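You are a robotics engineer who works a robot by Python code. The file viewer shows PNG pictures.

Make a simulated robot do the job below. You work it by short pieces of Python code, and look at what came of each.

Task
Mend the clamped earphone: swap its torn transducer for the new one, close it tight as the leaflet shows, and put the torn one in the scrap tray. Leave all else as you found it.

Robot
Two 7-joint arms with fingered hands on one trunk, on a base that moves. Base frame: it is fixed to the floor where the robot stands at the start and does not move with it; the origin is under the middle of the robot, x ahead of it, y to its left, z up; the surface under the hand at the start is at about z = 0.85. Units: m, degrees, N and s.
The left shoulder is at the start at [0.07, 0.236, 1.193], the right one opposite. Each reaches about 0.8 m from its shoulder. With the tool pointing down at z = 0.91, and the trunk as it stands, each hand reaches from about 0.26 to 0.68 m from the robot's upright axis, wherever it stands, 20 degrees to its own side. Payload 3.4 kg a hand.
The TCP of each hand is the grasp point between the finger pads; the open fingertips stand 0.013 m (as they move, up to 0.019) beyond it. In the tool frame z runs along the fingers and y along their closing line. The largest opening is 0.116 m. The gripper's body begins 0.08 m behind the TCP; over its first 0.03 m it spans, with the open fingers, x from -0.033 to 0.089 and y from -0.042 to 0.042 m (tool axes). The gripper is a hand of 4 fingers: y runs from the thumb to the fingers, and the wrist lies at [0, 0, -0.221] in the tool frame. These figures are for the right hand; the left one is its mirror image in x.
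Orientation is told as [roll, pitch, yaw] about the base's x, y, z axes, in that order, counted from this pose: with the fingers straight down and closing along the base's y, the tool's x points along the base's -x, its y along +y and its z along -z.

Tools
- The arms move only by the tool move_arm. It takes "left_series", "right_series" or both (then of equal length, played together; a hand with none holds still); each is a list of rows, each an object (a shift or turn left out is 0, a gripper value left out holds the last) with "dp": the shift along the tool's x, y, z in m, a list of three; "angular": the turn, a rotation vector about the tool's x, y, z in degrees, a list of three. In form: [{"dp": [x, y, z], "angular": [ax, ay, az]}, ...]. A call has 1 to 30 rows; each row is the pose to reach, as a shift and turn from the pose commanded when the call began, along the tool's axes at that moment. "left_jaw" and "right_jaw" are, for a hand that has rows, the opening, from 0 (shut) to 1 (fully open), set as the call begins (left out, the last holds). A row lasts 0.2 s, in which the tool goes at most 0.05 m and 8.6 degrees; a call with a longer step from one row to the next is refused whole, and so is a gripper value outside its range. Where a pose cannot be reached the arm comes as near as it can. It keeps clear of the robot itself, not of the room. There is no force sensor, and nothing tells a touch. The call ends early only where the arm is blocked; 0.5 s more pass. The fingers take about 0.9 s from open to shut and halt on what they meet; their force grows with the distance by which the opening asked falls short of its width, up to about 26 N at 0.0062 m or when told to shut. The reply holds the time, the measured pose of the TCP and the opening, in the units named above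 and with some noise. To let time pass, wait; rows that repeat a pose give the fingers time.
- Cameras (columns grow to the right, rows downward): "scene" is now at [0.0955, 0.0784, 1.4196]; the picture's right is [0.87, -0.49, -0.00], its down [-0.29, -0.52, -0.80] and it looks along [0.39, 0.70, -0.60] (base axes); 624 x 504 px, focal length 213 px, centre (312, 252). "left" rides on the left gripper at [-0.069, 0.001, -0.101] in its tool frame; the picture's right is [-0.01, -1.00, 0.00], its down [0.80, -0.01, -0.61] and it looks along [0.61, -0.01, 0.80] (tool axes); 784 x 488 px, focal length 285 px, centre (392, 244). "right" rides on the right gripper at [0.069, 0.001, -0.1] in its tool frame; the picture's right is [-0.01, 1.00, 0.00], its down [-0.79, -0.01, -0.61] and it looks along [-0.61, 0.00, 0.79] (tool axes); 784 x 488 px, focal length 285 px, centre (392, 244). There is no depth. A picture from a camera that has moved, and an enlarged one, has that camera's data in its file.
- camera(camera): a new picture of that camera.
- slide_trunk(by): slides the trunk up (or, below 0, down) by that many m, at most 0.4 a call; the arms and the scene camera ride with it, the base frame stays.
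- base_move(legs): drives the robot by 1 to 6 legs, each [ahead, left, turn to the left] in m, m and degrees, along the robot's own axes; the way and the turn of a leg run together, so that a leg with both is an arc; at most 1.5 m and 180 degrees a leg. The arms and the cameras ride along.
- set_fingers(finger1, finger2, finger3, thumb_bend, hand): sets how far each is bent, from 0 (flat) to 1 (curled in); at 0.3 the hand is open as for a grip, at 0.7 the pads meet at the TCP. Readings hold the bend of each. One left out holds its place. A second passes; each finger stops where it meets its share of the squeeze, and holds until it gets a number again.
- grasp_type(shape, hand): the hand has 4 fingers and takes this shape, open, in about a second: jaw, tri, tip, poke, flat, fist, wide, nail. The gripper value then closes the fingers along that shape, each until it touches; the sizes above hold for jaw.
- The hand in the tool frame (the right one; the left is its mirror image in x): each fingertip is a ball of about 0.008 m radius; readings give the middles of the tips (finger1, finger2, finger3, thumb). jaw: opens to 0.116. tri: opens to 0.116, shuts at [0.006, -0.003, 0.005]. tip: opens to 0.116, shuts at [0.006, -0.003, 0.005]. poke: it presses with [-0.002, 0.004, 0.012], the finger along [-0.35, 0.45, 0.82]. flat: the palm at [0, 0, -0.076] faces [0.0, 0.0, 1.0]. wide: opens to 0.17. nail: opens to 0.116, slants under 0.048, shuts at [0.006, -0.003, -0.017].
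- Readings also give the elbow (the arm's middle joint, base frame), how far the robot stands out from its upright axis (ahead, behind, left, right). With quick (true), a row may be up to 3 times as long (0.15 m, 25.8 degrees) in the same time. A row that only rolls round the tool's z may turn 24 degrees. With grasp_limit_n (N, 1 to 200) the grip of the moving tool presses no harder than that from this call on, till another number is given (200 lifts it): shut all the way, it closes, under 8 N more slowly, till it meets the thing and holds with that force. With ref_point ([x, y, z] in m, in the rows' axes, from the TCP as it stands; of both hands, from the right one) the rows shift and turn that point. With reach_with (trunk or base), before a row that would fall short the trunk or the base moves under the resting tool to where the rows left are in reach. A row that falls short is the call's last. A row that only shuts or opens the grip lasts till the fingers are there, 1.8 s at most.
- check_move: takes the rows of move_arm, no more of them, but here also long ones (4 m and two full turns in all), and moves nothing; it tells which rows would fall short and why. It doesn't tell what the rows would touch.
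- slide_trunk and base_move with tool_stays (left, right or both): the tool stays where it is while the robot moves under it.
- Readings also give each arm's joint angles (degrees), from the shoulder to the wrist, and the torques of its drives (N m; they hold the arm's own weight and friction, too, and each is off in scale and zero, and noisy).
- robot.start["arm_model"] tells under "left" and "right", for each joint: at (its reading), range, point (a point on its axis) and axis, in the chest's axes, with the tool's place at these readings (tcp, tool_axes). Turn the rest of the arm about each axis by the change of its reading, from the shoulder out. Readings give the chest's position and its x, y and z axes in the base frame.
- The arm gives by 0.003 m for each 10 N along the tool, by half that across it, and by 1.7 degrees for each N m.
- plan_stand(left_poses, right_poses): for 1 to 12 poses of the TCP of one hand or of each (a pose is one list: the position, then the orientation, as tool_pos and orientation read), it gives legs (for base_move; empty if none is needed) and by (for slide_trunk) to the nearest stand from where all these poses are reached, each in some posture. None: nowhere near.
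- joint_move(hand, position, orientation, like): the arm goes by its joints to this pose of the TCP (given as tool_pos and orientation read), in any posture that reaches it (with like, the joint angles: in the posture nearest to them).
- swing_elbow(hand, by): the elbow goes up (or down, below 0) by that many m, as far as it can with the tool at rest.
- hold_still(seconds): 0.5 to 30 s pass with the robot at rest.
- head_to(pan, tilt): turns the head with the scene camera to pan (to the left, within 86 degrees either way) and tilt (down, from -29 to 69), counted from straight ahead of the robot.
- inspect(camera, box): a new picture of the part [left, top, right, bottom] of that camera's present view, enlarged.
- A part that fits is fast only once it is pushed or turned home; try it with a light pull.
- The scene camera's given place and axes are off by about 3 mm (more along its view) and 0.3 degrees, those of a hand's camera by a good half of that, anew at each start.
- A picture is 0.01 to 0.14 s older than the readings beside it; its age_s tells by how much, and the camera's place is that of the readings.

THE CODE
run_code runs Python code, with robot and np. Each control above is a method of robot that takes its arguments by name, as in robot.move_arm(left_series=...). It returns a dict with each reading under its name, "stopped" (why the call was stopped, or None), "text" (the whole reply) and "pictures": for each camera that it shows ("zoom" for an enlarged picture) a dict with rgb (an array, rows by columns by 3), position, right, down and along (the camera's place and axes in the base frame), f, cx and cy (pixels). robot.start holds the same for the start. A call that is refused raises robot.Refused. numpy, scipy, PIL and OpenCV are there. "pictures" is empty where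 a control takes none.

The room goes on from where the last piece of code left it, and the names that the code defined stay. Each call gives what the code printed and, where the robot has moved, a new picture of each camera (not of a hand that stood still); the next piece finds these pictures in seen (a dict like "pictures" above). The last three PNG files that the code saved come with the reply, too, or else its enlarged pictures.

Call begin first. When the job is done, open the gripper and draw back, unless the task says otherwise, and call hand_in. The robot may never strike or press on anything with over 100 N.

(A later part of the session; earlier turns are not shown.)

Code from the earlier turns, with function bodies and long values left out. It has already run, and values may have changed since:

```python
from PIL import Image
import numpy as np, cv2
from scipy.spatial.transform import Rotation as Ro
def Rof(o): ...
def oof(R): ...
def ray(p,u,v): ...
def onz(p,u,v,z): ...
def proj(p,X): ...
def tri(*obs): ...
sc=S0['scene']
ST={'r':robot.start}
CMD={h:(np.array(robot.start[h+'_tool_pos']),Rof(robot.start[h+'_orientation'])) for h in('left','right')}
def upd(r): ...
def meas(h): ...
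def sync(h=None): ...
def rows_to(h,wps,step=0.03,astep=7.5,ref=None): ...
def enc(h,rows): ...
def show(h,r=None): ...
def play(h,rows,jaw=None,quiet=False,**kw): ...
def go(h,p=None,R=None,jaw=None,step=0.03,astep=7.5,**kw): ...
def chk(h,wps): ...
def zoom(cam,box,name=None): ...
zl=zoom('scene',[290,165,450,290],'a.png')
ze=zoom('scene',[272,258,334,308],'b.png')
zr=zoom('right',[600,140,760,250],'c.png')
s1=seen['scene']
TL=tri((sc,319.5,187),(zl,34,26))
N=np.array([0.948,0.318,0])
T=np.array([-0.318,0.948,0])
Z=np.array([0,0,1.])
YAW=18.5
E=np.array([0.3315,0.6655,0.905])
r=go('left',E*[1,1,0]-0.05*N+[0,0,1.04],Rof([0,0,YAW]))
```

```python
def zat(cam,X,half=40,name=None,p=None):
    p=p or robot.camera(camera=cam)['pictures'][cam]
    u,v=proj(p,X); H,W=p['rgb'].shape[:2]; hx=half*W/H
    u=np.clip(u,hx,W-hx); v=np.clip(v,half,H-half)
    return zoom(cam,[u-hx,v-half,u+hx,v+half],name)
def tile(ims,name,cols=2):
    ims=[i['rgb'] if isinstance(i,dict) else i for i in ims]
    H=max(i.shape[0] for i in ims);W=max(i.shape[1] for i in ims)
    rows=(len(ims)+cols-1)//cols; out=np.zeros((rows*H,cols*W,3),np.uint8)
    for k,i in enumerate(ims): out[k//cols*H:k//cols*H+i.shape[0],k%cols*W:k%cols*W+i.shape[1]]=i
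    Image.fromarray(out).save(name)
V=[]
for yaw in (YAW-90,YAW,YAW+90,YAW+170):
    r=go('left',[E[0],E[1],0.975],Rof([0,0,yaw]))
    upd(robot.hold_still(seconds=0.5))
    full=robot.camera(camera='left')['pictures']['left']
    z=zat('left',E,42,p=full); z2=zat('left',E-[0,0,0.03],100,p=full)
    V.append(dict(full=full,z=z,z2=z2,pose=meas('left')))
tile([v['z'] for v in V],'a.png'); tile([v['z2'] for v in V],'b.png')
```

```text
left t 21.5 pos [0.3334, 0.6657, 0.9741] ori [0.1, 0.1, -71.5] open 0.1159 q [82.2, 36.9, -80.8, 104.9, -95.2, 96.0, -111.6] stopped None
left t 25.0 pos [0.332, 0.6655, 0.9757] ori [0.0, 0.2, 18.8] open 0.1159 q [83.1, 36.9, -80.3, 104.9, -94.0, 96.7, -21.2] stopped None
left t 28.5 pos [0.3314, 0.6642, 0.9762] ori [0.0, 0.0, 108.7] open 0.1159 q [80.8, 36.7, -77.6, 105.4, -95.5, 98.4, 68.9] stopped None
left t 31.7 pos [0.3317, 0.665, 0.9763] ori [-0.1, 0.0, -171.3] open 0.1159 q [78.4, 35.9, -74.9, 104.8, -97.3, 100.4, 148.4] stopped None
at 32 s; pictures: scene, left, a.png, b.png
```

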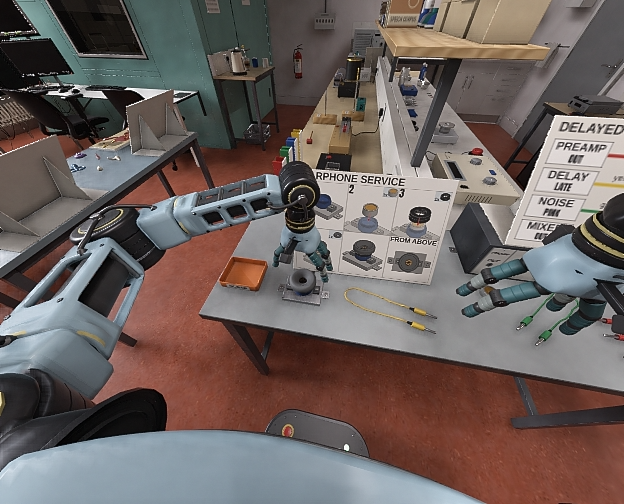

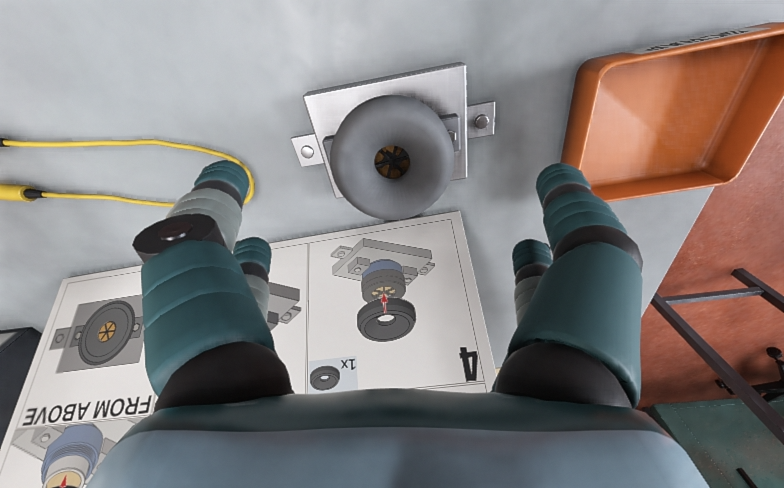

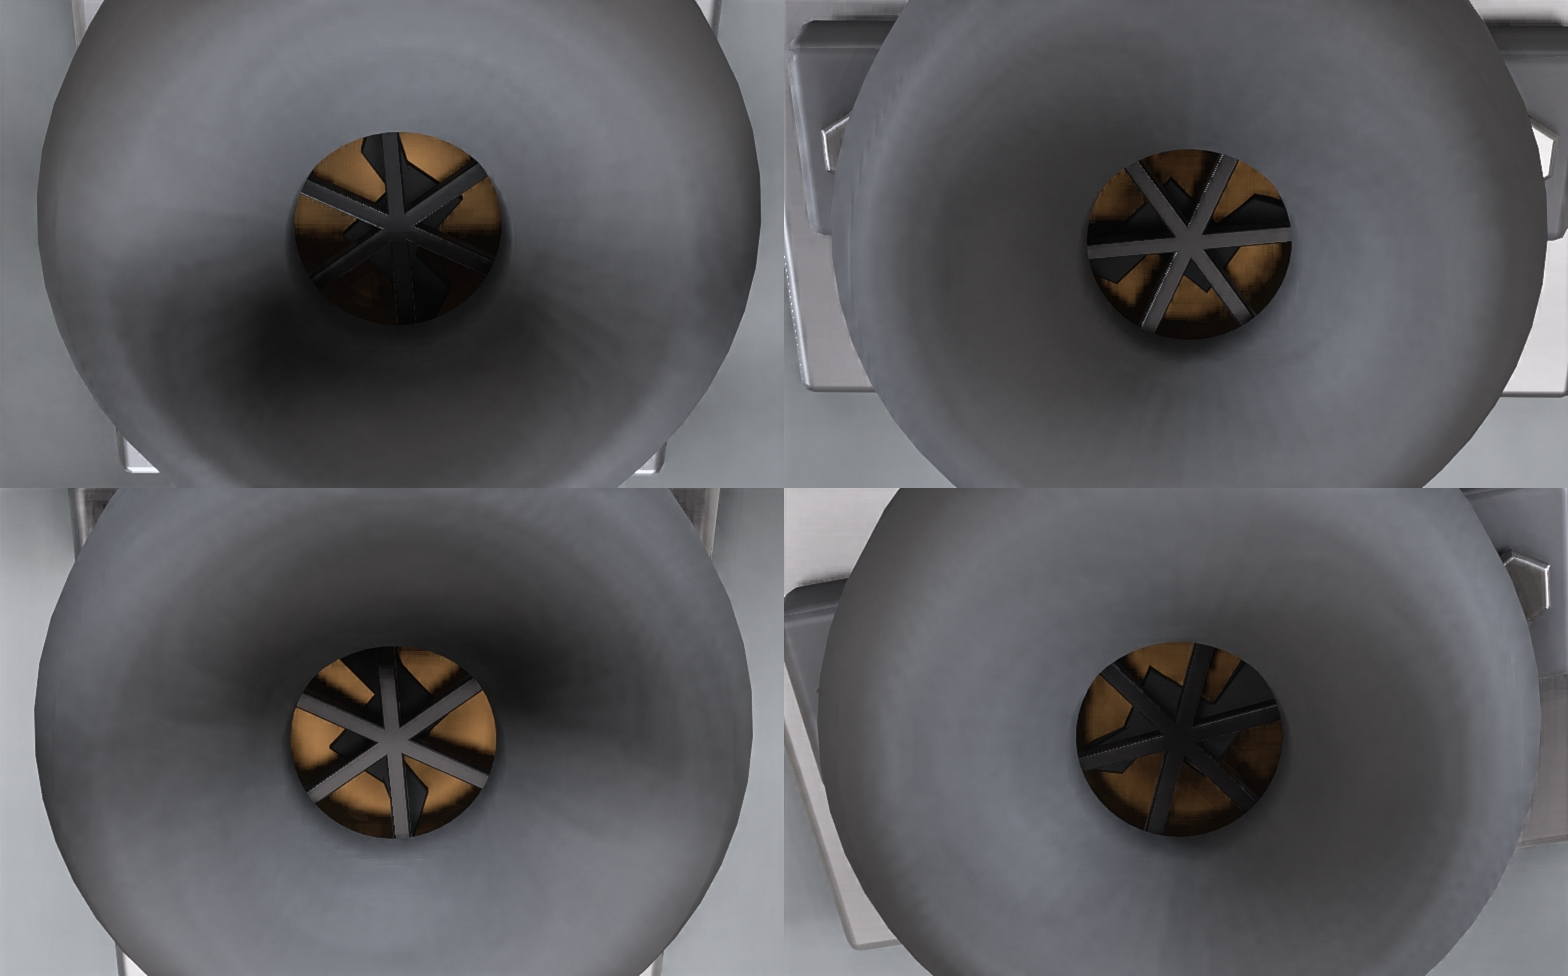

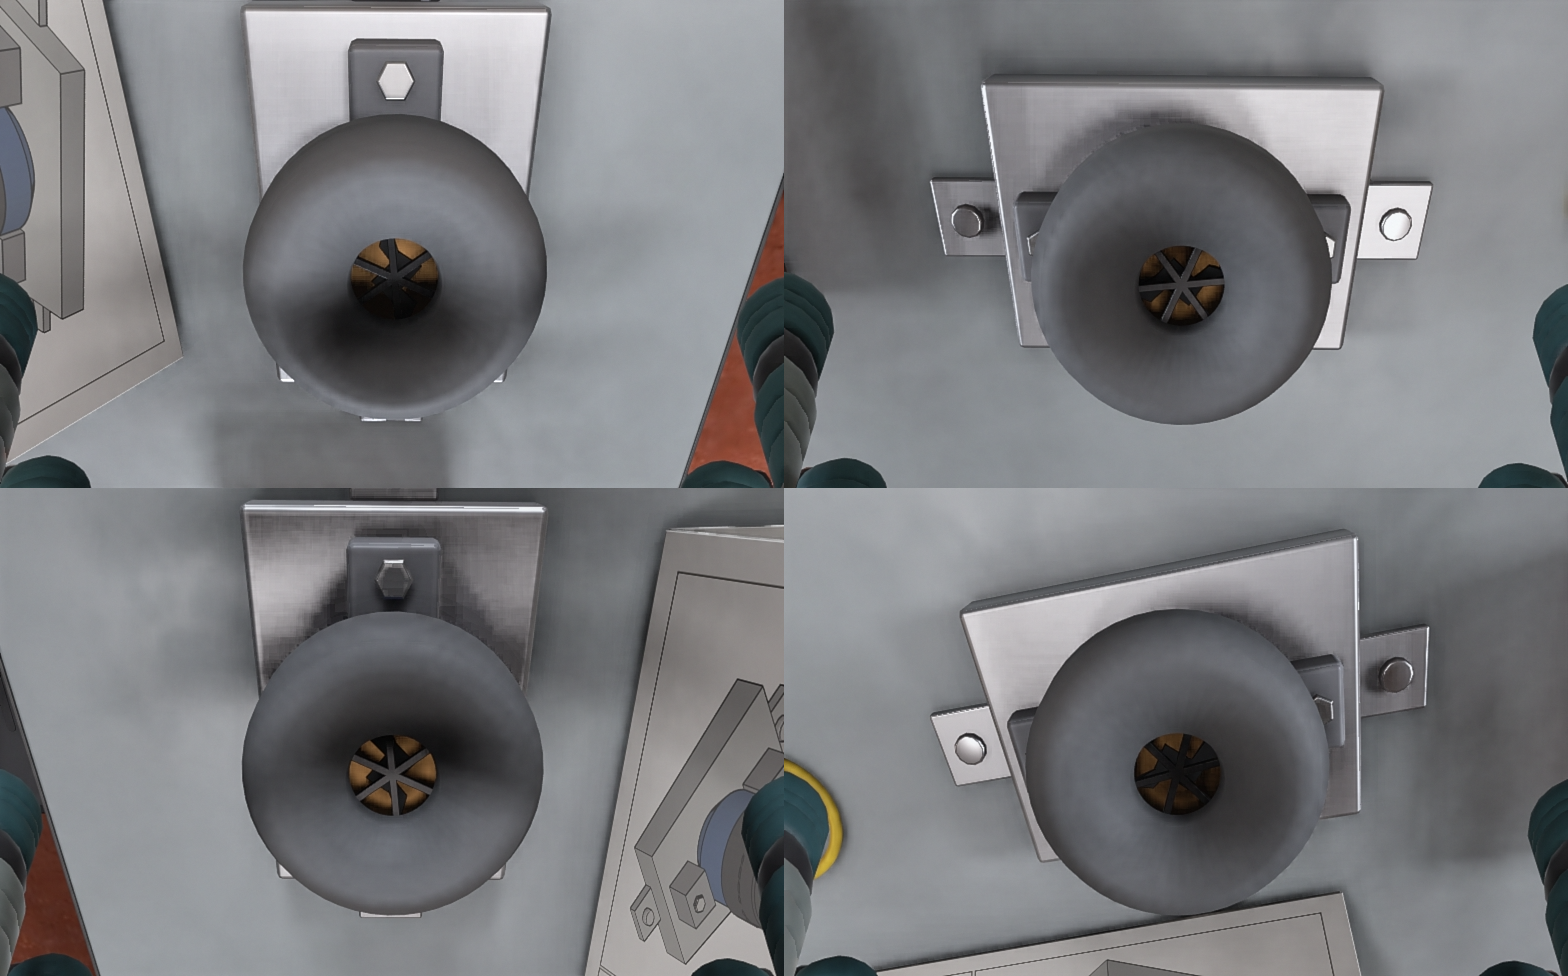

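```python
g=[(398,223),(406,243),(394,253),(397,248)]
print('grille',tri(*[(v['z'],*uv) for v,uv in zip(V,g)]))
for v,uv in zip(V,g): print(onz(v['z'],*uv,0.903), v['z']['position'],v['pose'][0])
print('tab+t',tri((V[1]['z2'],183,221),(V[3]['z2'],612,187)))
print('tab-t',tri((V[1]['z2'],611,225),(V[3]['z2'],186,260)))
print('plate far +t',tri((V[1]['z2'],200,85),(V[2]['z2'],545,24)))
print('plate near +t',tri((V[1]['z2'],236,346),(V[2]['z2'],244,22),(V[3]['z2'],573,52)))
print('plate near -t',tri((V[1]['z2'],558,349),(V[0]['z2'],549,11),(V[3]['z2'],178,124)))
print('leaf corner',tri((V[0]['z2'],182,358),(V[2]['z2'],666,43),(V[3]['z2'],558,406)))
# right hand: camera low, looking sideways at the earphone
for pit in (0,):
  for d,zz in ((0.17,0.90),):
    P=E*[1,1,0]-d*T-0.03*N+[0,0,zz]
    print(P,chk('right',[(P+[0,0,0.1],Rof([0,0,YAW+80])),(P,Rof([0,0,YAW+80]))]))
```

```text
grille (array([0.3318, 0.6645, 0.9044]), [0.0008121309363498645, 0.0005882193439549372, 0.00019272871565675142, 0.0013872800139600374])
[0.3315 0.6642 0.903 ] [0.3556 0.5995 1.0751] [0.3335 0.6657 0.9742]
[0.3311 0.6638 0.903 ] [0.3977 0.6868 1.0765] [0.332  0.6654 0.9757]
[0.3322 0.6639 0.903 ] [0.3087 0.7291 1.0774] [0.3314 0.6644 0.976 ]
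[0.3324 0.666  0.903 ] [0.2661 0.6546 1.0758] [0.3316 0.6649 0.9763]
tab+t (array([0.3105, 0.7282, 0.856 ]), [0.0005745445473259237, 0.0005745445473258866])
tab-t (array([0.3532, 0.6016, 0.8557]), [0.000719047465089126, 0.0007190474650890283])
plate far +t (array([0.3514, 0.7278, 0.8629]), [0.0003331291272559675, 0.0003331291272557235])
plate near +t (array([0.2786, 0.7035, 0.8655]), [0.0006224785629233323, 0.00012868524181517167, 0.0006690924083976652])
plate near -t (array([0.3122, 0.6009, 0.8628]), [0.001109464109896596, 0.000582521655614318, 0.0016637811177235178])
leaf corner (array([0.386 , 0.7351, 0.8559]), [0.0003985952227947328, 0.0002146437544564819, 0.0005865937341438703])
[0.3571 0.4948 0.9   ] every row is in reach
right fingertips at the last pose, as now bent (base frame): [[0.295, 0.467, 0.895], [0.29, 0.504, 0.895], [0.42, 0.524, 0.895], [0.426, 0.486, 0.895]]
at 32 s; pictures: scene
```

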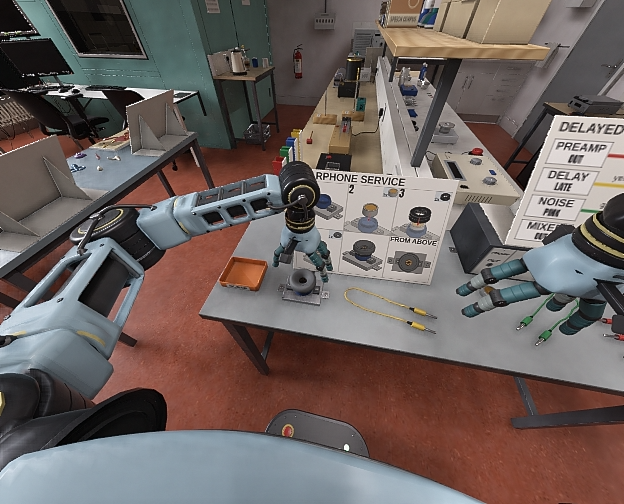

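```python
E=np.array([0.3318,0.6647,0.904]); E0=E*[1,1,0]
hd=YAW+62; dv=np.array([np.cos(np.radians(hd)),np.sin(np.radians(hd)),0])
WP=E0-0.18*dv+[0,0,0.915]; WR=Rof([0,-48,hd])
print(chk('right',[(WP+[0,0,0.12]-0.03*dv,WR),(WP,WR)]))
print(robot.plan_stand(right_poses=[list(WP)+list(oof(WR))])['text'])
```

```text
right hand would fall short: row 1, 2 (row 1: joint 4 at its end (1 is at the shoulder); short by 0.107 m and 45.0 degrees; another posture of the arm reaches the last pose; with reach_with the robot looks for a place from which the rows are in reach)
right fingertips at the last pose, as now bent (base frame): [[0.236, 0.49, 0.897], [0.24, 0.515, 0.926], [0.37, 0.493, 0.926], [0.366, 0.468, 0.898]]
legs: []
by: 0.0
at 32 s; pictures: scene
```

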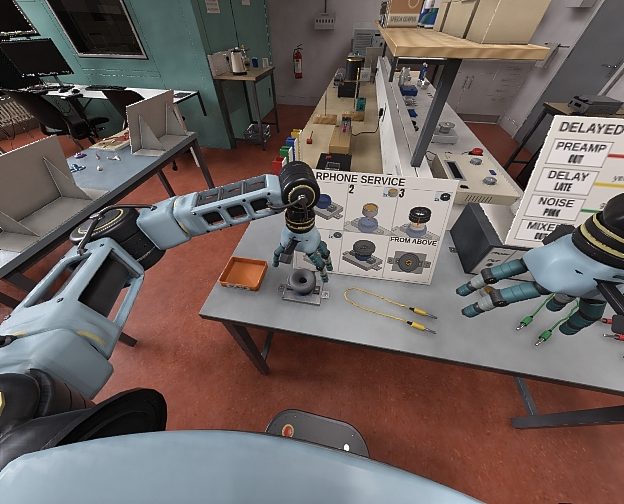

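```python
from scipy.optimize import least_squares
AM=robot.start['arm_model']
def fk(h,q,full=False):
    m=AM[h]; Tm=np.eye(4); pts=[]
    for i in range(7):
        a=np.array(m['axis'][i]);a/=np.linalg.norm(a);p=np.array(m['point'][i])
        pts.append((Tm@np.r_[p,1])[:3])
        R=Ro.from_rotvec(a*np.radians(q[i]-m['at'][i])).as_matrix()
        A=np.eye(4);A[:3,:3]=R;A[:3,3]=p-R@p;Tm=Tm@A
    p=(Tm@np.r_[m['tcp'],1])[:3];R=Tm[:3,:3]@np.array(m['tool_axes']).T
    r=ST['r'];C=np.array(r['chest axes']).T;c=np.array(r['chest position'])
    if full: return C@p+c,C@R,[C@x+c for x in pts]
    return C@p+c,C@R
def ik(h,p,R,q0,w=0.0003):
    rg=np.array(AM[h]['range']); q0=np.clip(q0,rg[:,0]+1,rg[:,1]-1)
    def f(q):
        a,B=fk(h,q); return np.r_[(a-p)*10,Ro.from_matrix(B@R.T).as_rotvec(),w*(q-q0)/10]
    s=least_squares(f,q0,bounds=(rg[:,0]+0.5,rg[:,1]-0.5)); return s.x,np.linalg.norm(f(s.x)[:6])
for h in ('left','right'):
    p,R=fk(h,ST['r'][h+'_joint angles']); print(p,oof(R),meas(h)[0])
rng=np.random.default_rng(0); rg=np.array(AM['right']['range'])
Pup=WP+[0,0,0.10]
for k in range(14):
    q,e=ik('right',Pup,WR,rng.uniform(rg[:,0],rg[:,1]))
    if e<1e-3: print(q.round(0),fk('right',q,True)[2][3])
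print(ST['r']['right_joint angles'])
print(ik('right',Pup,WR,np.array(ST['r']['right_joint angles'])))
```

```text
[0.3312 0.6624 0.9779] [  -0.3471    0.0804 -171.334 ] [0.3316 0.6649 0.9763]
[0.335  0.2825 1.1006] [ 0.1764 -0.3621 17.3317] [0.3371 0.2847 1.0988]
[145.5, 70.8, -120.9, 129.6, -63.4, 96.5, 145.6]
(array([ 123.3726,   62.8161, -129.4374,  143.5   , -104.3441,   27.0983,  112.5198]), np.float64(0.03758551177258527))
at 32 s; pictures: none, as the robot has not moved
```

```python
hd=YAW+78; dv=np.array([np.cos(np.radians(hd)),np.sin(np.radians(hd)),0])
WP=E0-0.18*dv+[0,0,0.915]; WR=Rof([0,-46,hd])
wps=[(WP+[0,0,0.10]+0.02*N-0.08*T,Rof([0,-15,hd])),(WP+[0,0,0.04],WR),(WP,WR)]
print(chk('right',wps))
q=np.array(ST['r']['right_joint angles'])
for p,R in wps:
    q,e=ik('right',p,R,q); print(q.round(0),e,fk('right',q,True)[2][3])
```

```text
every row is in reach
right fingertips at the last pose, as now bent (base frame): [[0.288, 0.469, 0.898], [0.285, 0.496, 0.925], [0.416, 0.51, 0.925], [0.419, 0.484, 0.898]]
[ 118.   53. -114.  115.  -70.   68.   67.] 6.599214832286658e-06 [0.2967 0.076  1.2643]
[  99.   61. -116.  123.  -72.   31.   57.] 3.3111435900237782e-06 [0.2896 0.0482 1.2003]
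[  94.   59. -118.  120.  -74.   26.   54.] 4.87785207633923e-07 [0.2961 0.0563 1.1864]
at 32 s; pictures: scene
```

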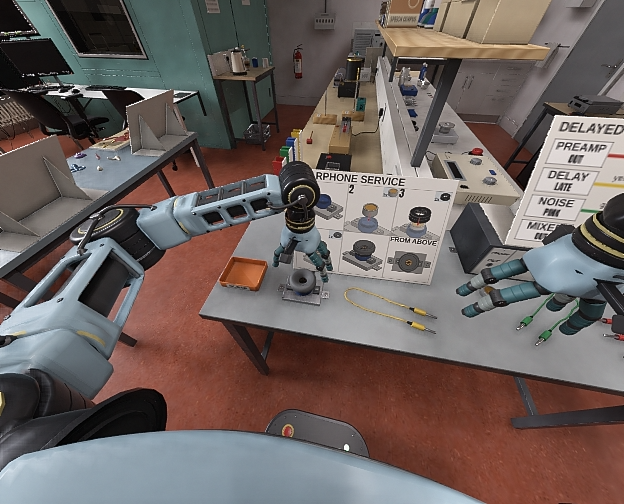

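```python
play('right',rows_to('right',wps))
print(ST['r']['right_elbow'])
upd(robot.hold_still(seconds=0.5))
zs=zat('right',E-[0,0,0.01],45,'a.png')
print({a:b for a,b in zs.items() if a!='rgb'})
```

```text
right t 37.0 pos [0.352, 0.4865, 0.9149] ori [0.1, -46.0, 96.5] open 0.1159 q [94.1, 59.4, -118.3, 120.8, -73.9, 25.6, 53.4] stopped None
[0.2891, 0.0558, 1.1879]
{'position': array([0.3646, 0.3667, 0.9372]), 'right': array([-0.994 , -0.1086,  0.0087]), 'down': array([-0.0039,  0.1162,  0.9932]), 'along': array([-0.1087,  0.9872, -0.1159]), 'f': 1546.4, 'cx': 392.0, 'cy': 287.4, 'age_s': 0.051}
at 38 s; pictures: scene, right, a.png
```

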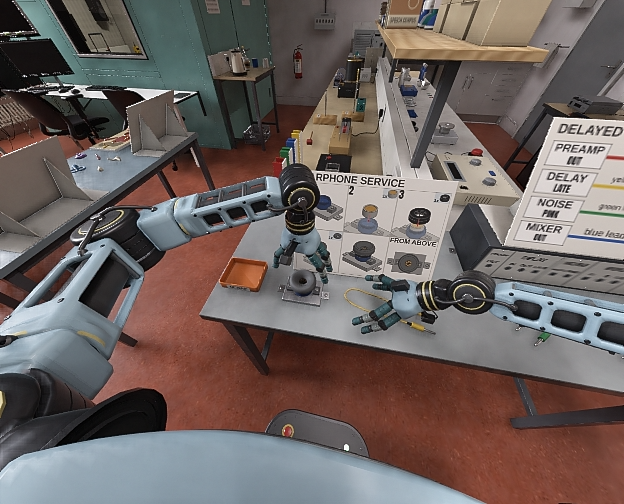

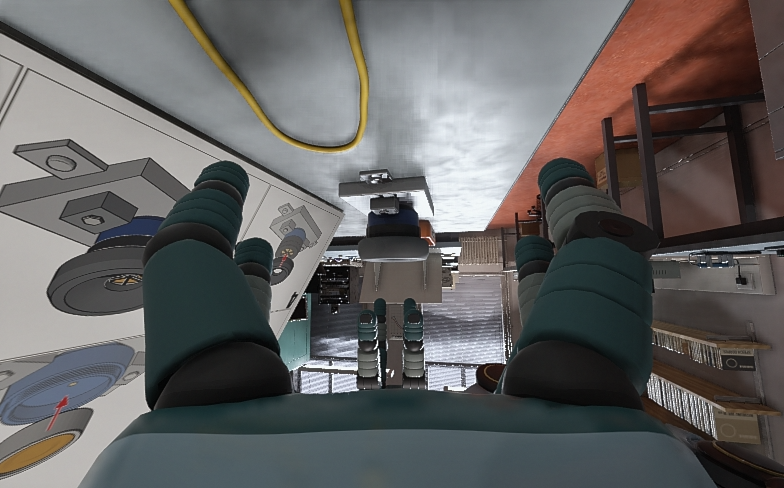

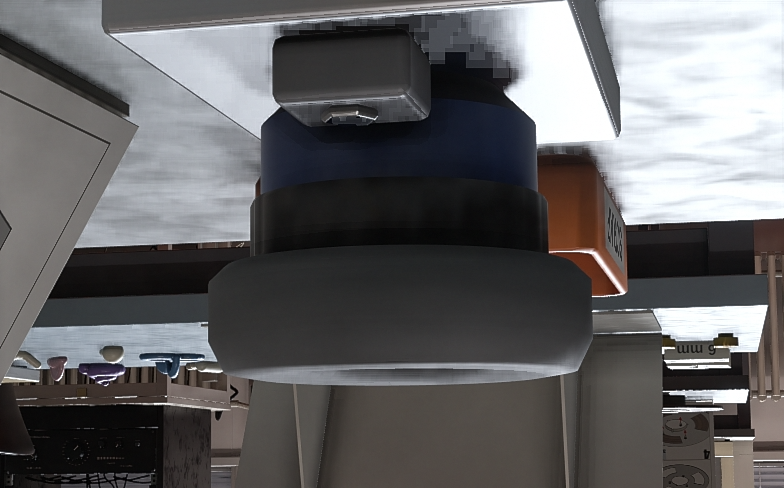

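```python
from PIL import ImageDraw
def rect(p,C,w=0.05,z0=0.85,z1=0.95,s=8000,gain=1.0,gam=0.75):
    d=(np.array(C)-p['position'])*[1,1,0]; d/=np.linalg.norm(d); ex=np.array([d[1],-d[0],0])
    xs=np.arange(-w,w,1/s); zs_=np.arange(z1,z0,-1/s)
    X=np.array(C)*[1,1,0]+xs[None,:,None]*ex+zs_[:,None,None]*Z
    uv=proj(p,X).astype(np.float32)
    im=cv2.remap(p['rgb'],uv[...,0]-0.5,uv[...,1]-0.5,cv2.INTER_CUBIC)
    im=np.clip(255*(im/255.*gain)**gam,0,255).astype(np.uint8)
    I=Image.fromarray(im);D=ImageDraw.Draw(I)
    for k in range(int(np.ceil(z0*1000)),int(z1*1000)+1):
        y=(z1-k/1000)*s; L=22 if k%10==0 else 12 if k%5==0 else 5
        D.line([0,y,L,y],fill=(255,255,0)); D.line([I.width-L,y,I.width,y],fill=(255,255,0))
        if k%10==0: D.text((25,y-5),str(k),fill=(255,255,0))
    for k in range(-int(w*1000),int(w*1000)+1):
        x=(k/1000+w)*s; L=22 if k%10==0 else 12 if k%5==0 else 5
        D.line([x,0,x,L],fill=(255,255,0))
        if k%10==0: D.text((x-6,24),str(k),fill=(255,255,0))
    return np.array(I)
def side(name='a.png',C=None,zc=0.90,half=55,w=0.06,z0=0.85,z1=0.95,s=8000):
    C=E if C is None else np.array(C)
    z=zat('right',[C[0],C[1],zc],half); im=rect(z,C,w,z0,z1,s)
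    if name: Image.fromarray(im).save(name)
    return im
side();
```

```text
at 38 s; pictures: a.png
```

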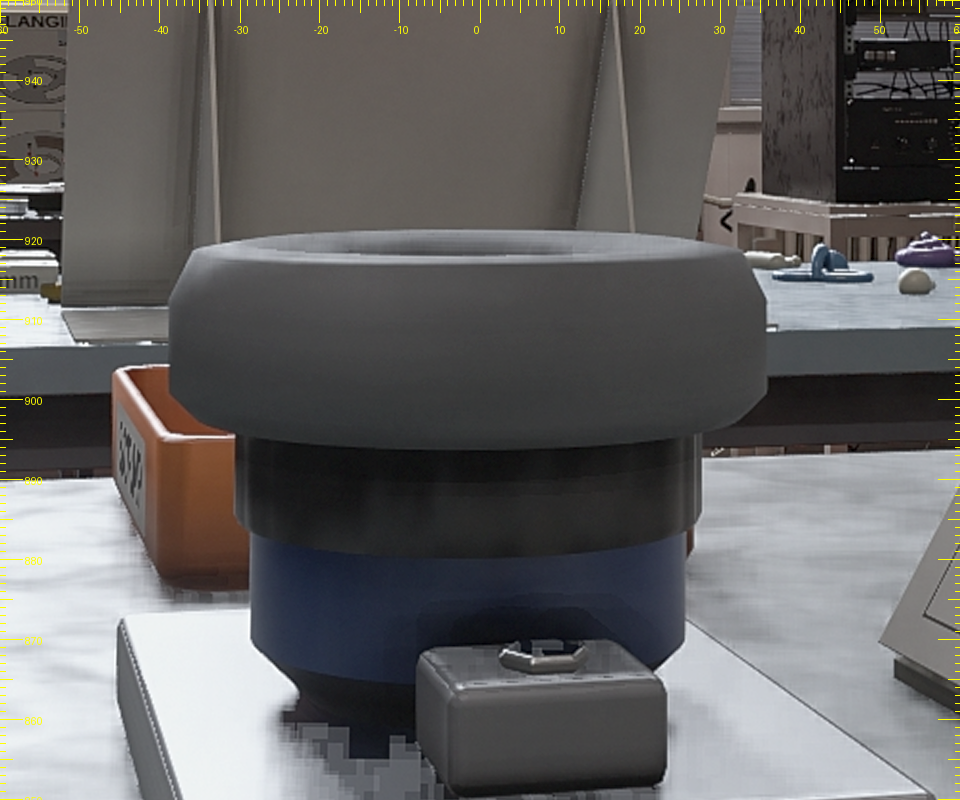

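```python
LY=hd
go('left',[E[0],E[1],0.96],Rof([0,0,LY]))
ims=[]
def jaw(h,j,n=1,**kw):
    return play(h,[CMD[h]]*n,jaw=j,quiet=True,**kw)
for j in (0.8,0.57,0.42,0.25):
    r=jaw('left',j,2); print(j,r['left_opening'],r['left_bend'],r['left_fingertips'],r['left_tool_pos'])
    ims.append(side(None,zc=0.99,half=85,w=0.09,z0=0.91,z1=1.06,s=4000))
tile(ims,'a.png')
r=jaw('left',0.85,2)
```

```text
left t 40.7 pos [0.3305, 0.6625, 0.9612] ori [0.0, -0.1, 96.5] open 0.1159 q [78.9, 36.4, -78.8, 105.2, -97.7, 96.8, 56.6] stopped None
0.8 0.0924 [0.39, 0.39, 0.39, 0.38] [[-0.0191, 0.053, 0.0053], [0.0192, 0.0531, 0.005], [0.0196, -0.053, 0.0044], [-0.0192, -0.0539, 0.0049]] [0.3304, 0.6625, 0.9612]
0.57 0.0657 [0.48, 0.48, 0.48, 0.47] [[-0.0191, 0.0402, 0.0053], [0.019, 0.0408, 0.0044], [0.0183, -0.0411, 0.0046], [-0.0186, -0.0413, 0.0055]] [0.3304, 0.6625, 0.9612]
0.42 0.0479 [0.53, 0.53, 0.53, 0.54] [[-0.0191, 0.032, 0.0052], [0.0192, 0.0319, 0.0052], [0.0193, -0.0319, 0.0052], [-0.0189, -0.0314, 0.0055]] [0.3304, 0.6625, 0.9612]
0.25 0.0289 [0.6, 0.6, 0.6, 0.6] [[-0.0187, 0.0218, 0.0049], [0.0191, 0.0216, 0.0036], [0.0189, -0.0221, 0.0039], [-0.0193, -0.0212, 0.0053]] [0.3304, 0.6625, 0.9612]
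at 47 s; pictures: scene, left, a.png
```

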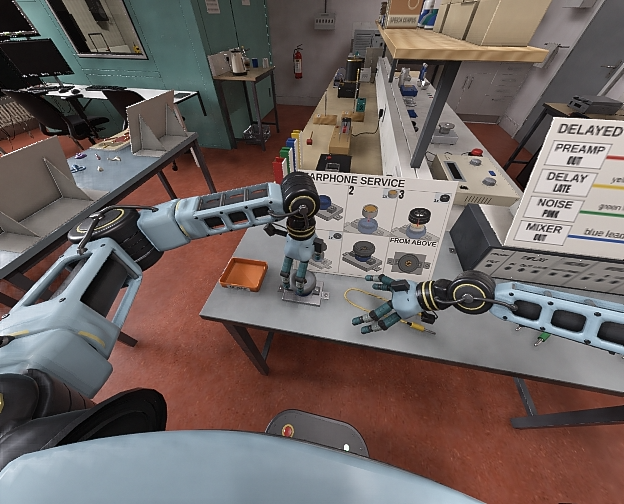

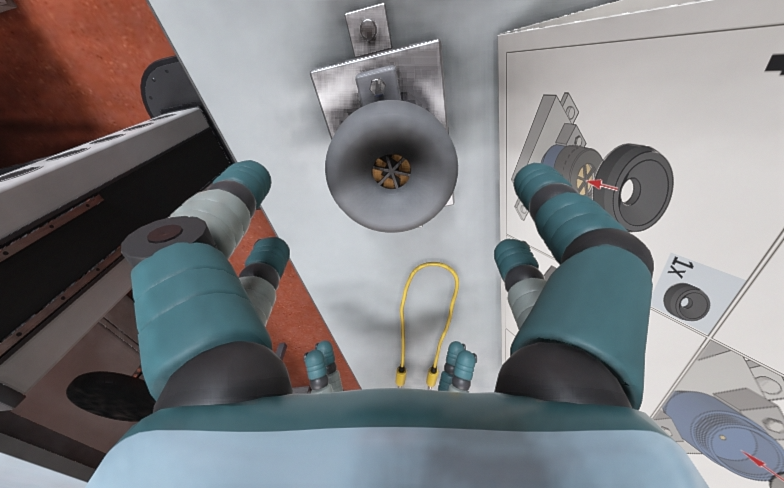

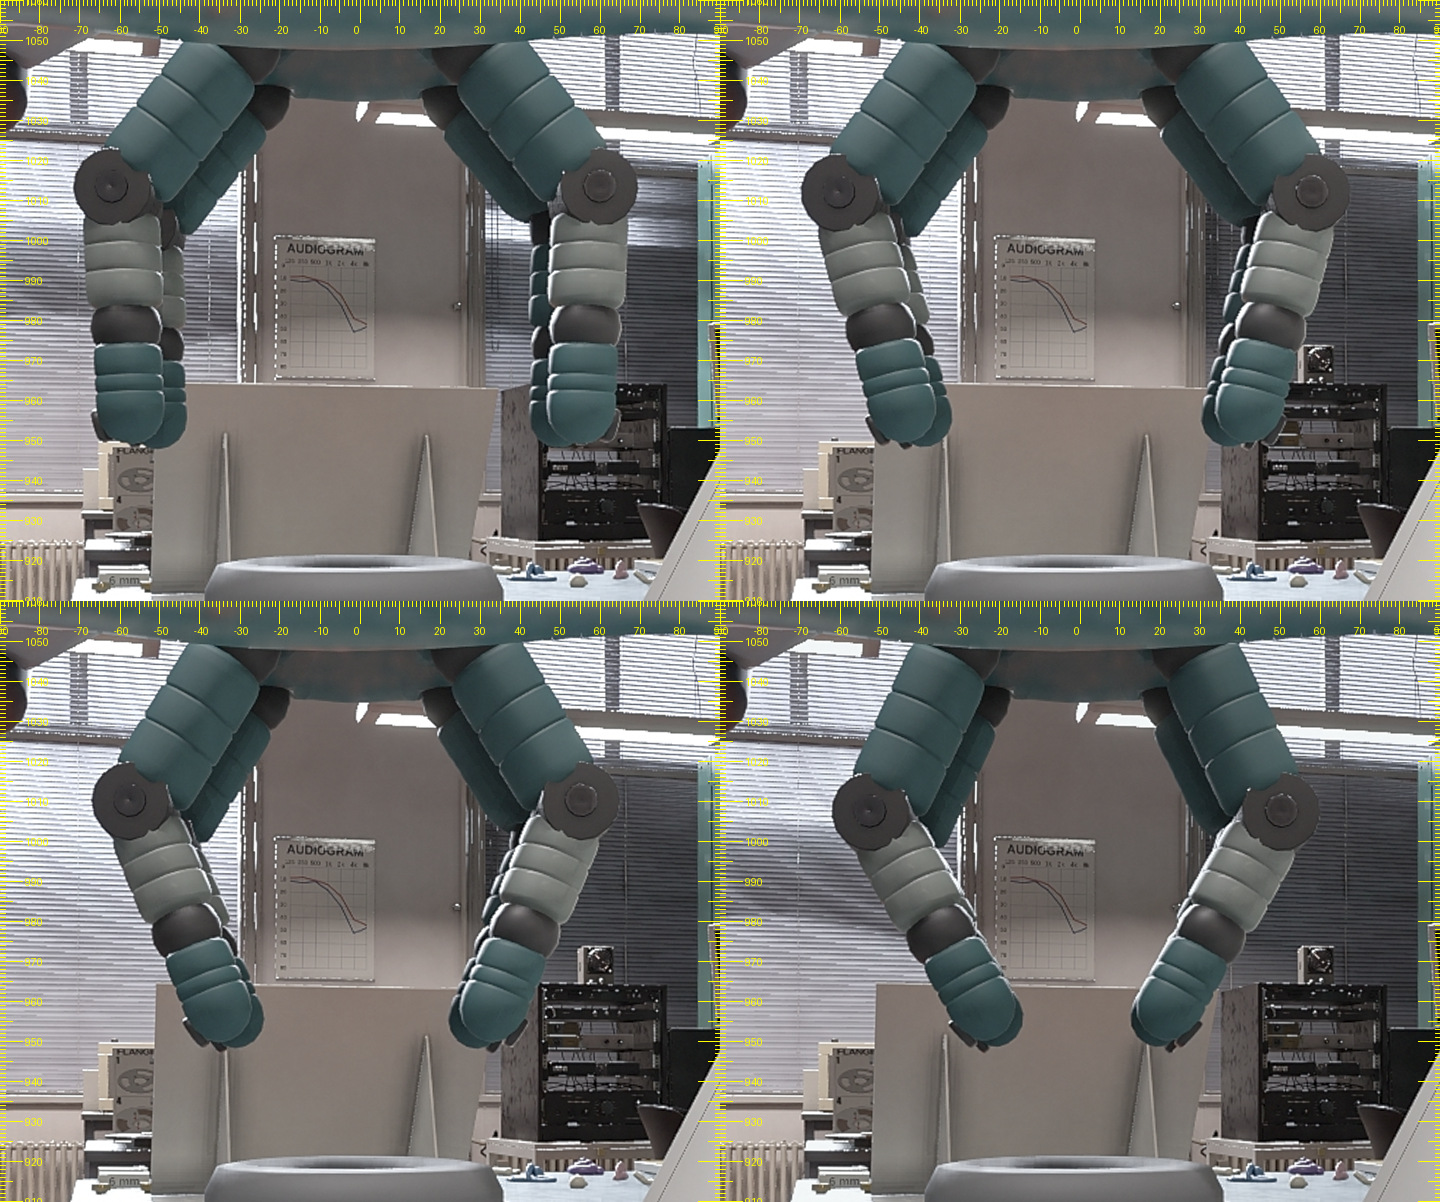

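```python
def NT(n,t,z=0.85): return n*N/np.linalg.norm(N)+t*T/np.linalg.norm(T)+[0,0,z]
def topmap(p,n0=0.38,n1=0.9,t0=-0.1,t1=0.85,z=0.85,s=1500,grid=0.05):
    ts=np.arange(t1,t0,-1/s); ns=np.arange(n1,n0,-1/s)
    X=ns[:,None,None]*N+ts[None,:,None]*T+[0,0,z]
    uv=proj(p,X).astype(np.float32)
    I=Image.fromarray(cv2.remap(p['rgb'],uv[...,0]-0.5,uv[...,1]-0.5,cv2.INTER_CUBIC));D=ImageDraw.Draw(I)
    for t in np.arange(np.ceil(t0/grid)*grid,t1,grid):
        D.text(((t1-t)*s-10,2),'%.2f'%t,fill=(255,255,0))
        for n in np.arange(np.ceil(n0/grid)*grid,n1,grid):
            x,y=(t1-t)*s,(n1-n)*s; D.line([x-3,y,x+3,y],fill=(255,0,0));D.line([x,y-3,x,y+3],fill=(255,0,0))
    for n in np.arange(np.ceil(n0/grid)*grid,n1,grid): D.text((2,(n1-n)*s-5),'%.2f'%n,fill=(255,255,0))
    return np.array(I)
Image.fromarray(topmap(s1)).save('a.png')
def fine(h,p,R=None,tol=0.0004,n=4,quiet=False,**kw):
    p=np.array(p,float); R=CMD[h][1] if R is None else R
    r=go(h,p,R,quiet=True,**kw)
    for i in range(n):
        if r['stopped']: break
        a,B=meas(h); ea=np.degrees(np.linalg.norm(Ro.from_matrix(B@R.T).as_rotvec()))
        if np.linalg.norm(a-p)<tol and ea<0.25: break
        sync(h); r=go(h,p,R,quiet=True)
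    if not quiet: show(h)
    return r
fine('left',[E[0],E[1],0.945],Rof([0,0,LY]))
```

```text
left t 50.1 pos [0.3325, 0.6644, 0.9449] ori [0.1, -0.1, 96.1] open 0.0988 q [77.5, 36.5, -79.8, 104.7, -99.2, 95.2, 55.6] stopped None
at 50 s; pictures: scene, left, a.png
```

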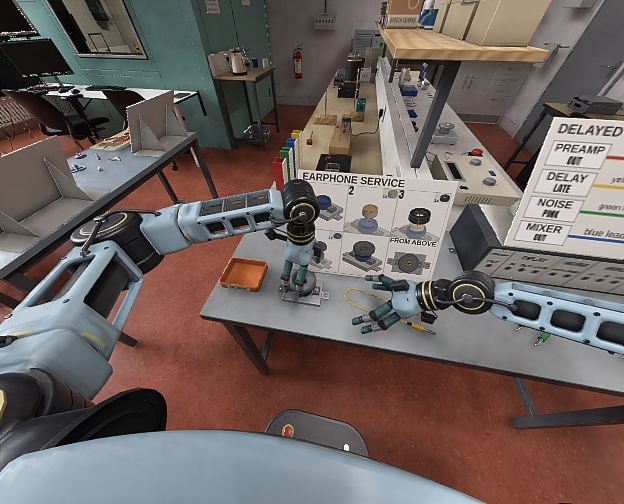

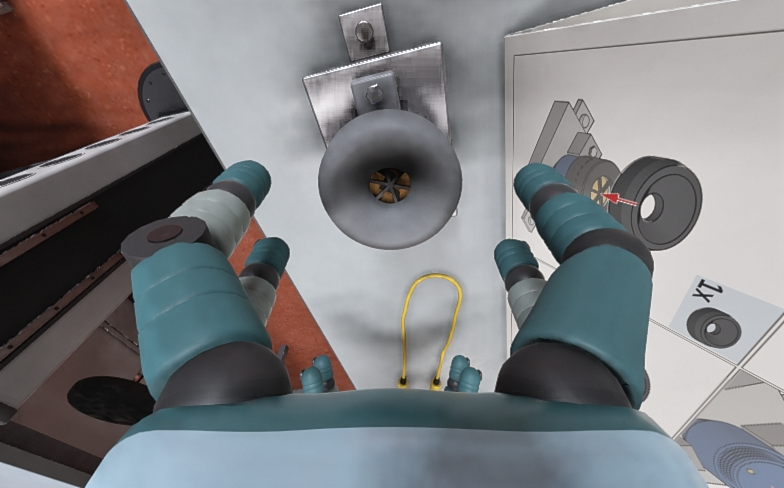

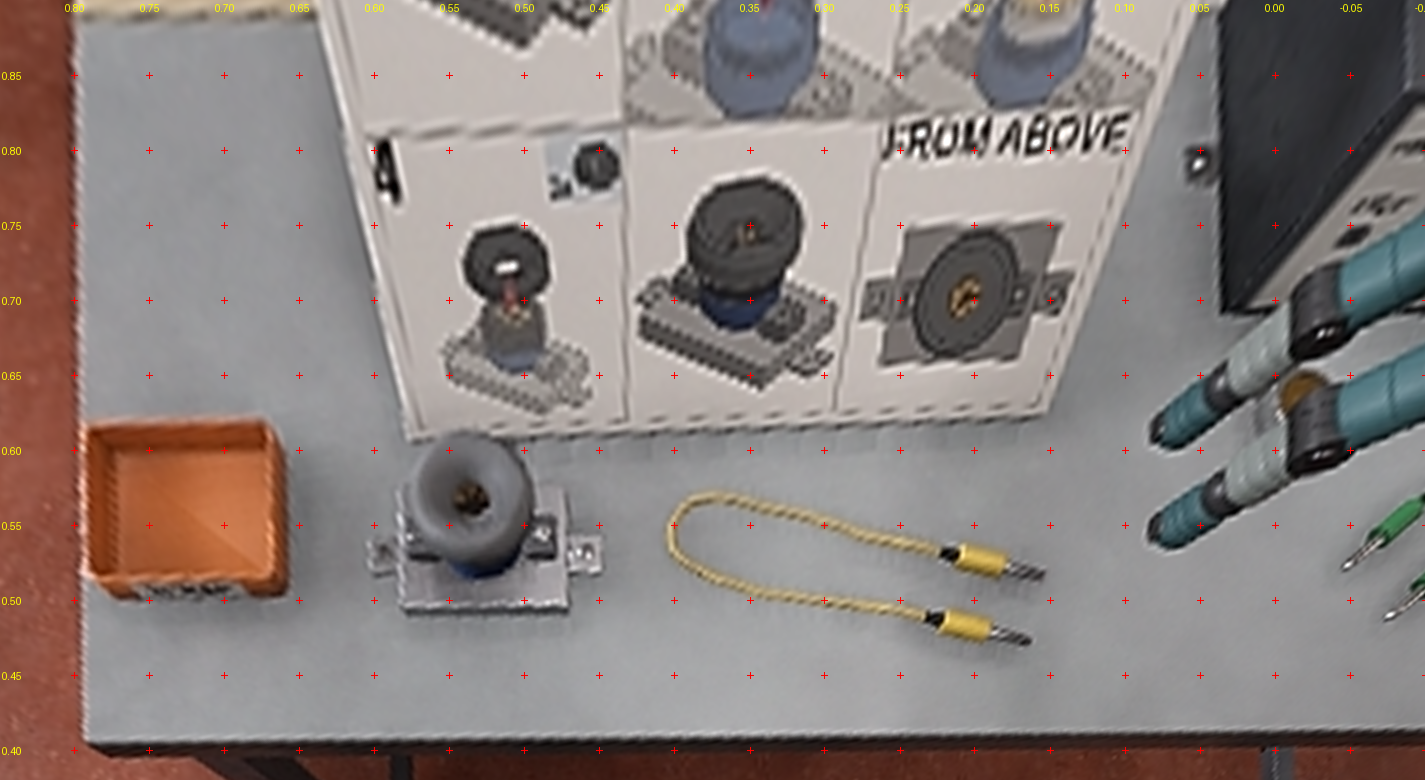

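```python
fine('left',[E[0],E[1],0.9105],Rof([0,0,LY]),step=0.012)
r=jaw('left',0.0,3,grasp_limit_n=18); show('left'); print(r['left_fingertips'],r['left_joint torques'])
side();
```

```text
left t 53.6 pos [0.3321, 0.6648, 0.9121] ori [0.3, 0.2, 96.6] open 0.0988 q [74.3, 36.6, -81.7, 103.6, -102.3, 91.6, 55.2] stopped None
left t 56.2 pos [0.3323, 0.6646, 0.9117] ori [0.4, 0.3, 96.6] open 0.0554 q [74.3, 36.6, -81.7, 103.7, -102.3, 91.6, 55.2] stopped None
[[-0.0193, 0.0385, 0.005], [0.0194, 0.0382, 0.0043], [0.0184, -0.0343, 0.0038], [-0.0191, -0.0349, 0.0038]] [10.96, 1.03, 6.38, 0.81, 0.04, 0.33, 0.18]
at 56 s; pictures: scene, left, a.png
```

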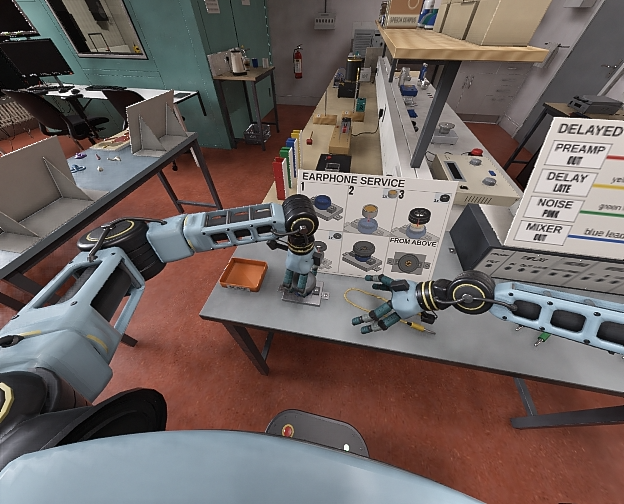

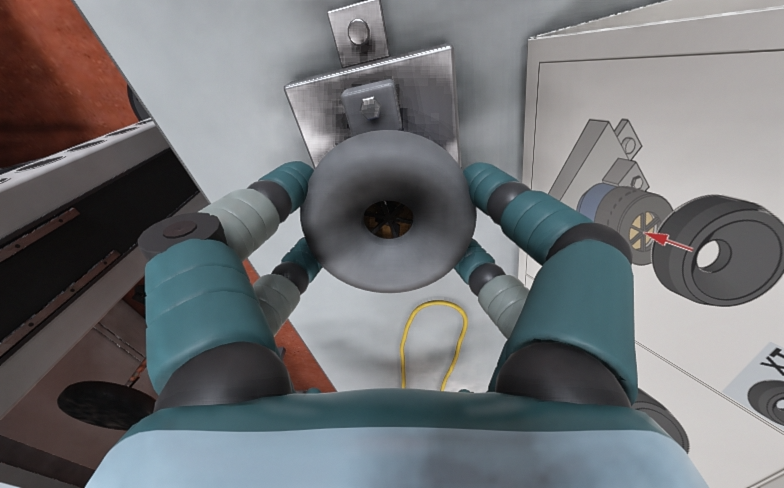

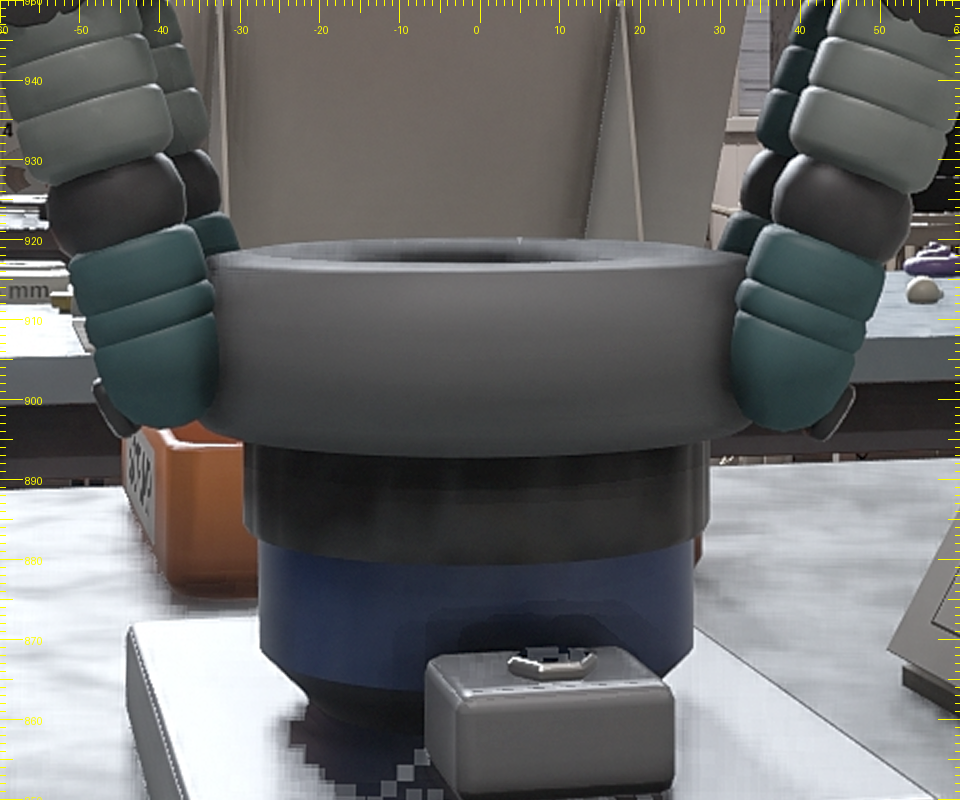

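```python
for i in range(4):
    r=upd(robot.hold_still(seconds=0.5)); p=robot.camera(camera='right')['pictures']['right'];pl=robot.camera(camera='left')['pictures']['left']
    print(r['left_tool_pos'],r['left_orientation'],r['right_tool_pos'],r['right_orientation'],proj(p,E),proj(pl,E),r['chest position'],r['left_joint torques'])
def jac(h,q):
    p,R,pts=fk(h,q,True); J=np.zeros((6,7))
    for i in range(7):
        d=np.array(q,float);d[i]+=0.1;a,B=fk(h,d)
        J[:3,i]=(a-p)/np.radians(0.1);J[3:,i]=Ro.from_matrix(B@R.T).as_rotvec()/np.radians(0.1)
    return J
def wrench(h,t0):
    r=ST['r'];J=jac(h,r[h+'_joint angles']);return np.linalg.lstsq(J.T,np.array(r[h+'_joint torques'])-t0,rcond=None)[0]
t0=np.array(ST['r']['left_joint torques']);P0=CMD['left'][0].copy()
for dz in (0.002,0.004,0.006,0.009):
    r=go('left',P0+[0,0,dz],quiet=True); print(dz,r['left_tool_pos'],r['left_opening'],wrench('left',t0).round(1))
side();
```

```text
[0.3323, 0.6646, 0.9117] [0.4, 0.2, 96.6] [0.3526, 0.4867, 0.9148] [0.2, -46.0, 96.4] [393.2657 246.4619] [391.6268 219.2013] [-0.0594, 0.4261, 1.1926] [11.02, 0.95, 6.4, 0.79, 0.03, 0.34, 0.08]
[0.3322, 0.6646, 0.9117] [0.4, 0.2, 96.6] [0.3526, 0.4867, 0.9148] [0.2, -46.0, 96.4] [393.2371 246.4335] [391.6268 219.2013] [-0.0594, 0.4262, 1.1926] [11.03, 0.59, 6.33, 0.92, 0.06, 0.37, 0.12]
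[0.3322, 0.6646, 0.9117] [0.4, 0.2, 96.6] [0.3526, 0.4867, 0.9148] [0.1, -46.0, 96.4] [393.2379 246.5279] [391.6268 219.2013] [-0.0594, 0.4262, 1.1926] [11.19, 0.84, 6.28, 0.76, 0.06, 0.41, 0.12]
[0.3322, 0.6646, 0.9117] [0.4, 0.2, 96.6] [0.3526, 0.4867, 0.9148] [0.2, -46.0, 96.4] [393.2379 246.5278] [391.6268 219.2013] [-0.0594, 0.4262, 1.1926] [11.09, 0.83, 6.32, 0.68, 0.07, 0.38, 0.13]
0.002 [0.3322, 0.6646, 0.9118] 0.0554 [-4.1  0.8  4.7 -0.2 -0.6  0. ]
0.004 [0.3321, 0.6646, 0.9119] 0.0554 [-5.5  0.5  7.4 -0.2 -0.6  0. ]
0.006 [0.3316, 0.665, 0.9169] 0.0551 [ 2.6 -1.4 -0.5  0.2  0.4 -0. ]
0.009 [0.3316, 0.6653, 0.9212] 0.0551 [ 0.5 -0.6 -0.5  0.  -0.1  0. ]
at 60 s; pictures: scene, left, a.png
```

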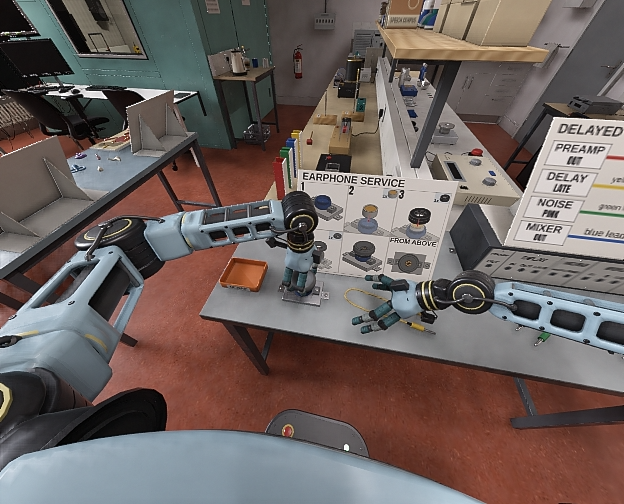

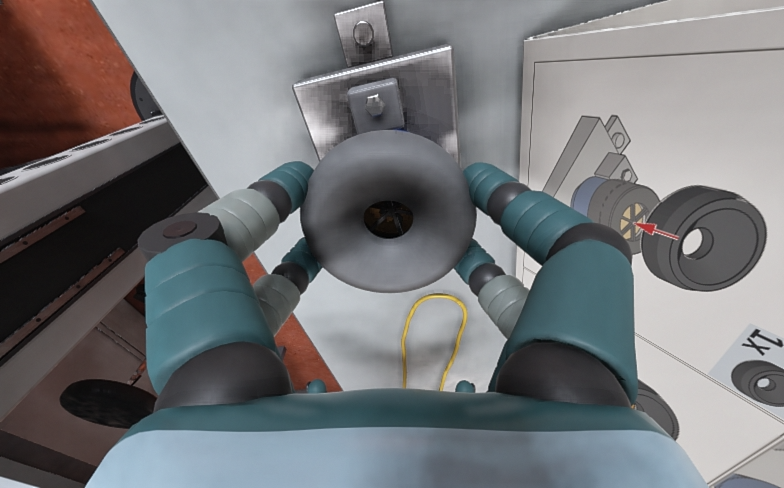

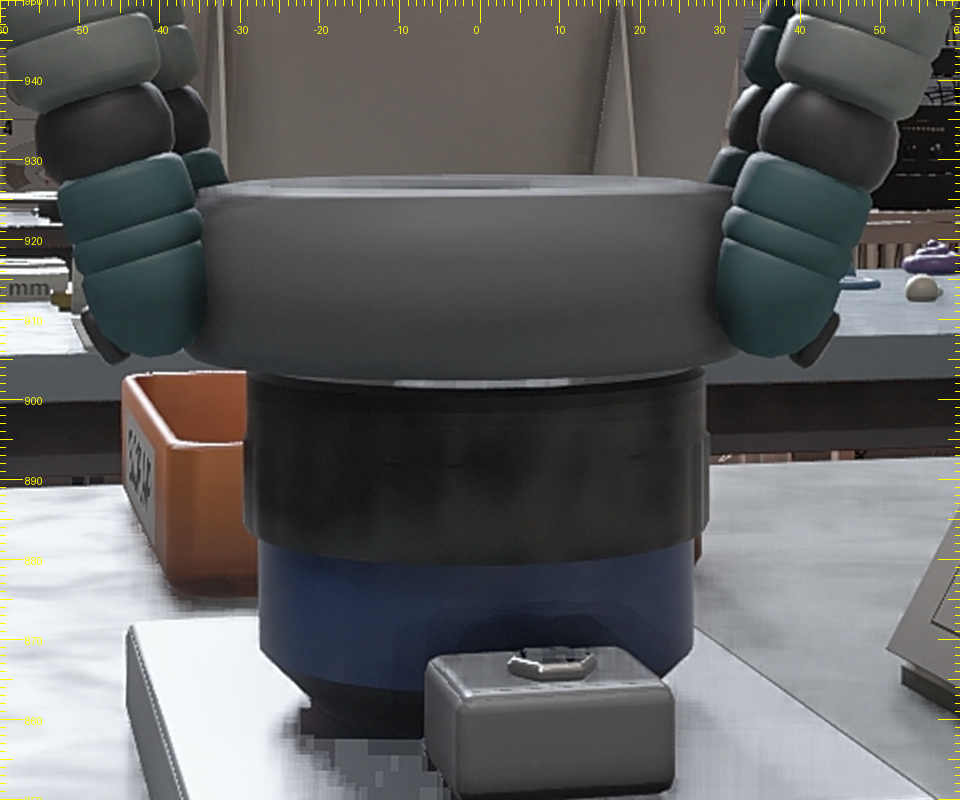

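```python
go('left',[E[0],E[1],0.975],step=0.02)
CP=NT(0.672,0.705,0.0); CR=Rof([0,0,YAW])
print(chk('left',[(NT(0.56,0.70,0.975),CR),(CP+[0,0,0.96],CR),(CP+[0,0,0.866],CR)]))
print(ik('left',CP+[0,0,0.866],CR,np.array(ST['r']['left_joint angles'])))
side('a.png')
zc1=zat('scene',E,25,'b.png')
```

```text
left t 61.3 pos [0.3324, 0.6656, 0.974] ori [0.3, 0.2, 96.6] open 0.0551 q [80.5, 36.6, -78.3, 104.8, -95.8, 97.6, 56.3] stopped None
every row is in reach
left fingertips at the last pose, as now bent (base frame): [[0.42, 0.923, 0.862], [0.384, 0.911, 0.862], [0.407, 0.843, 0.863], [0.443, 0.855, 0.863]]
(array([ 75.2302,  36.2342, -83.801 ,  57.0312, -98.495 ,  81.3037, -68.0646]), np.float64(1.3683897399936989e-05))
at 61 s; pictures: scene, left, a.png, b.png
```

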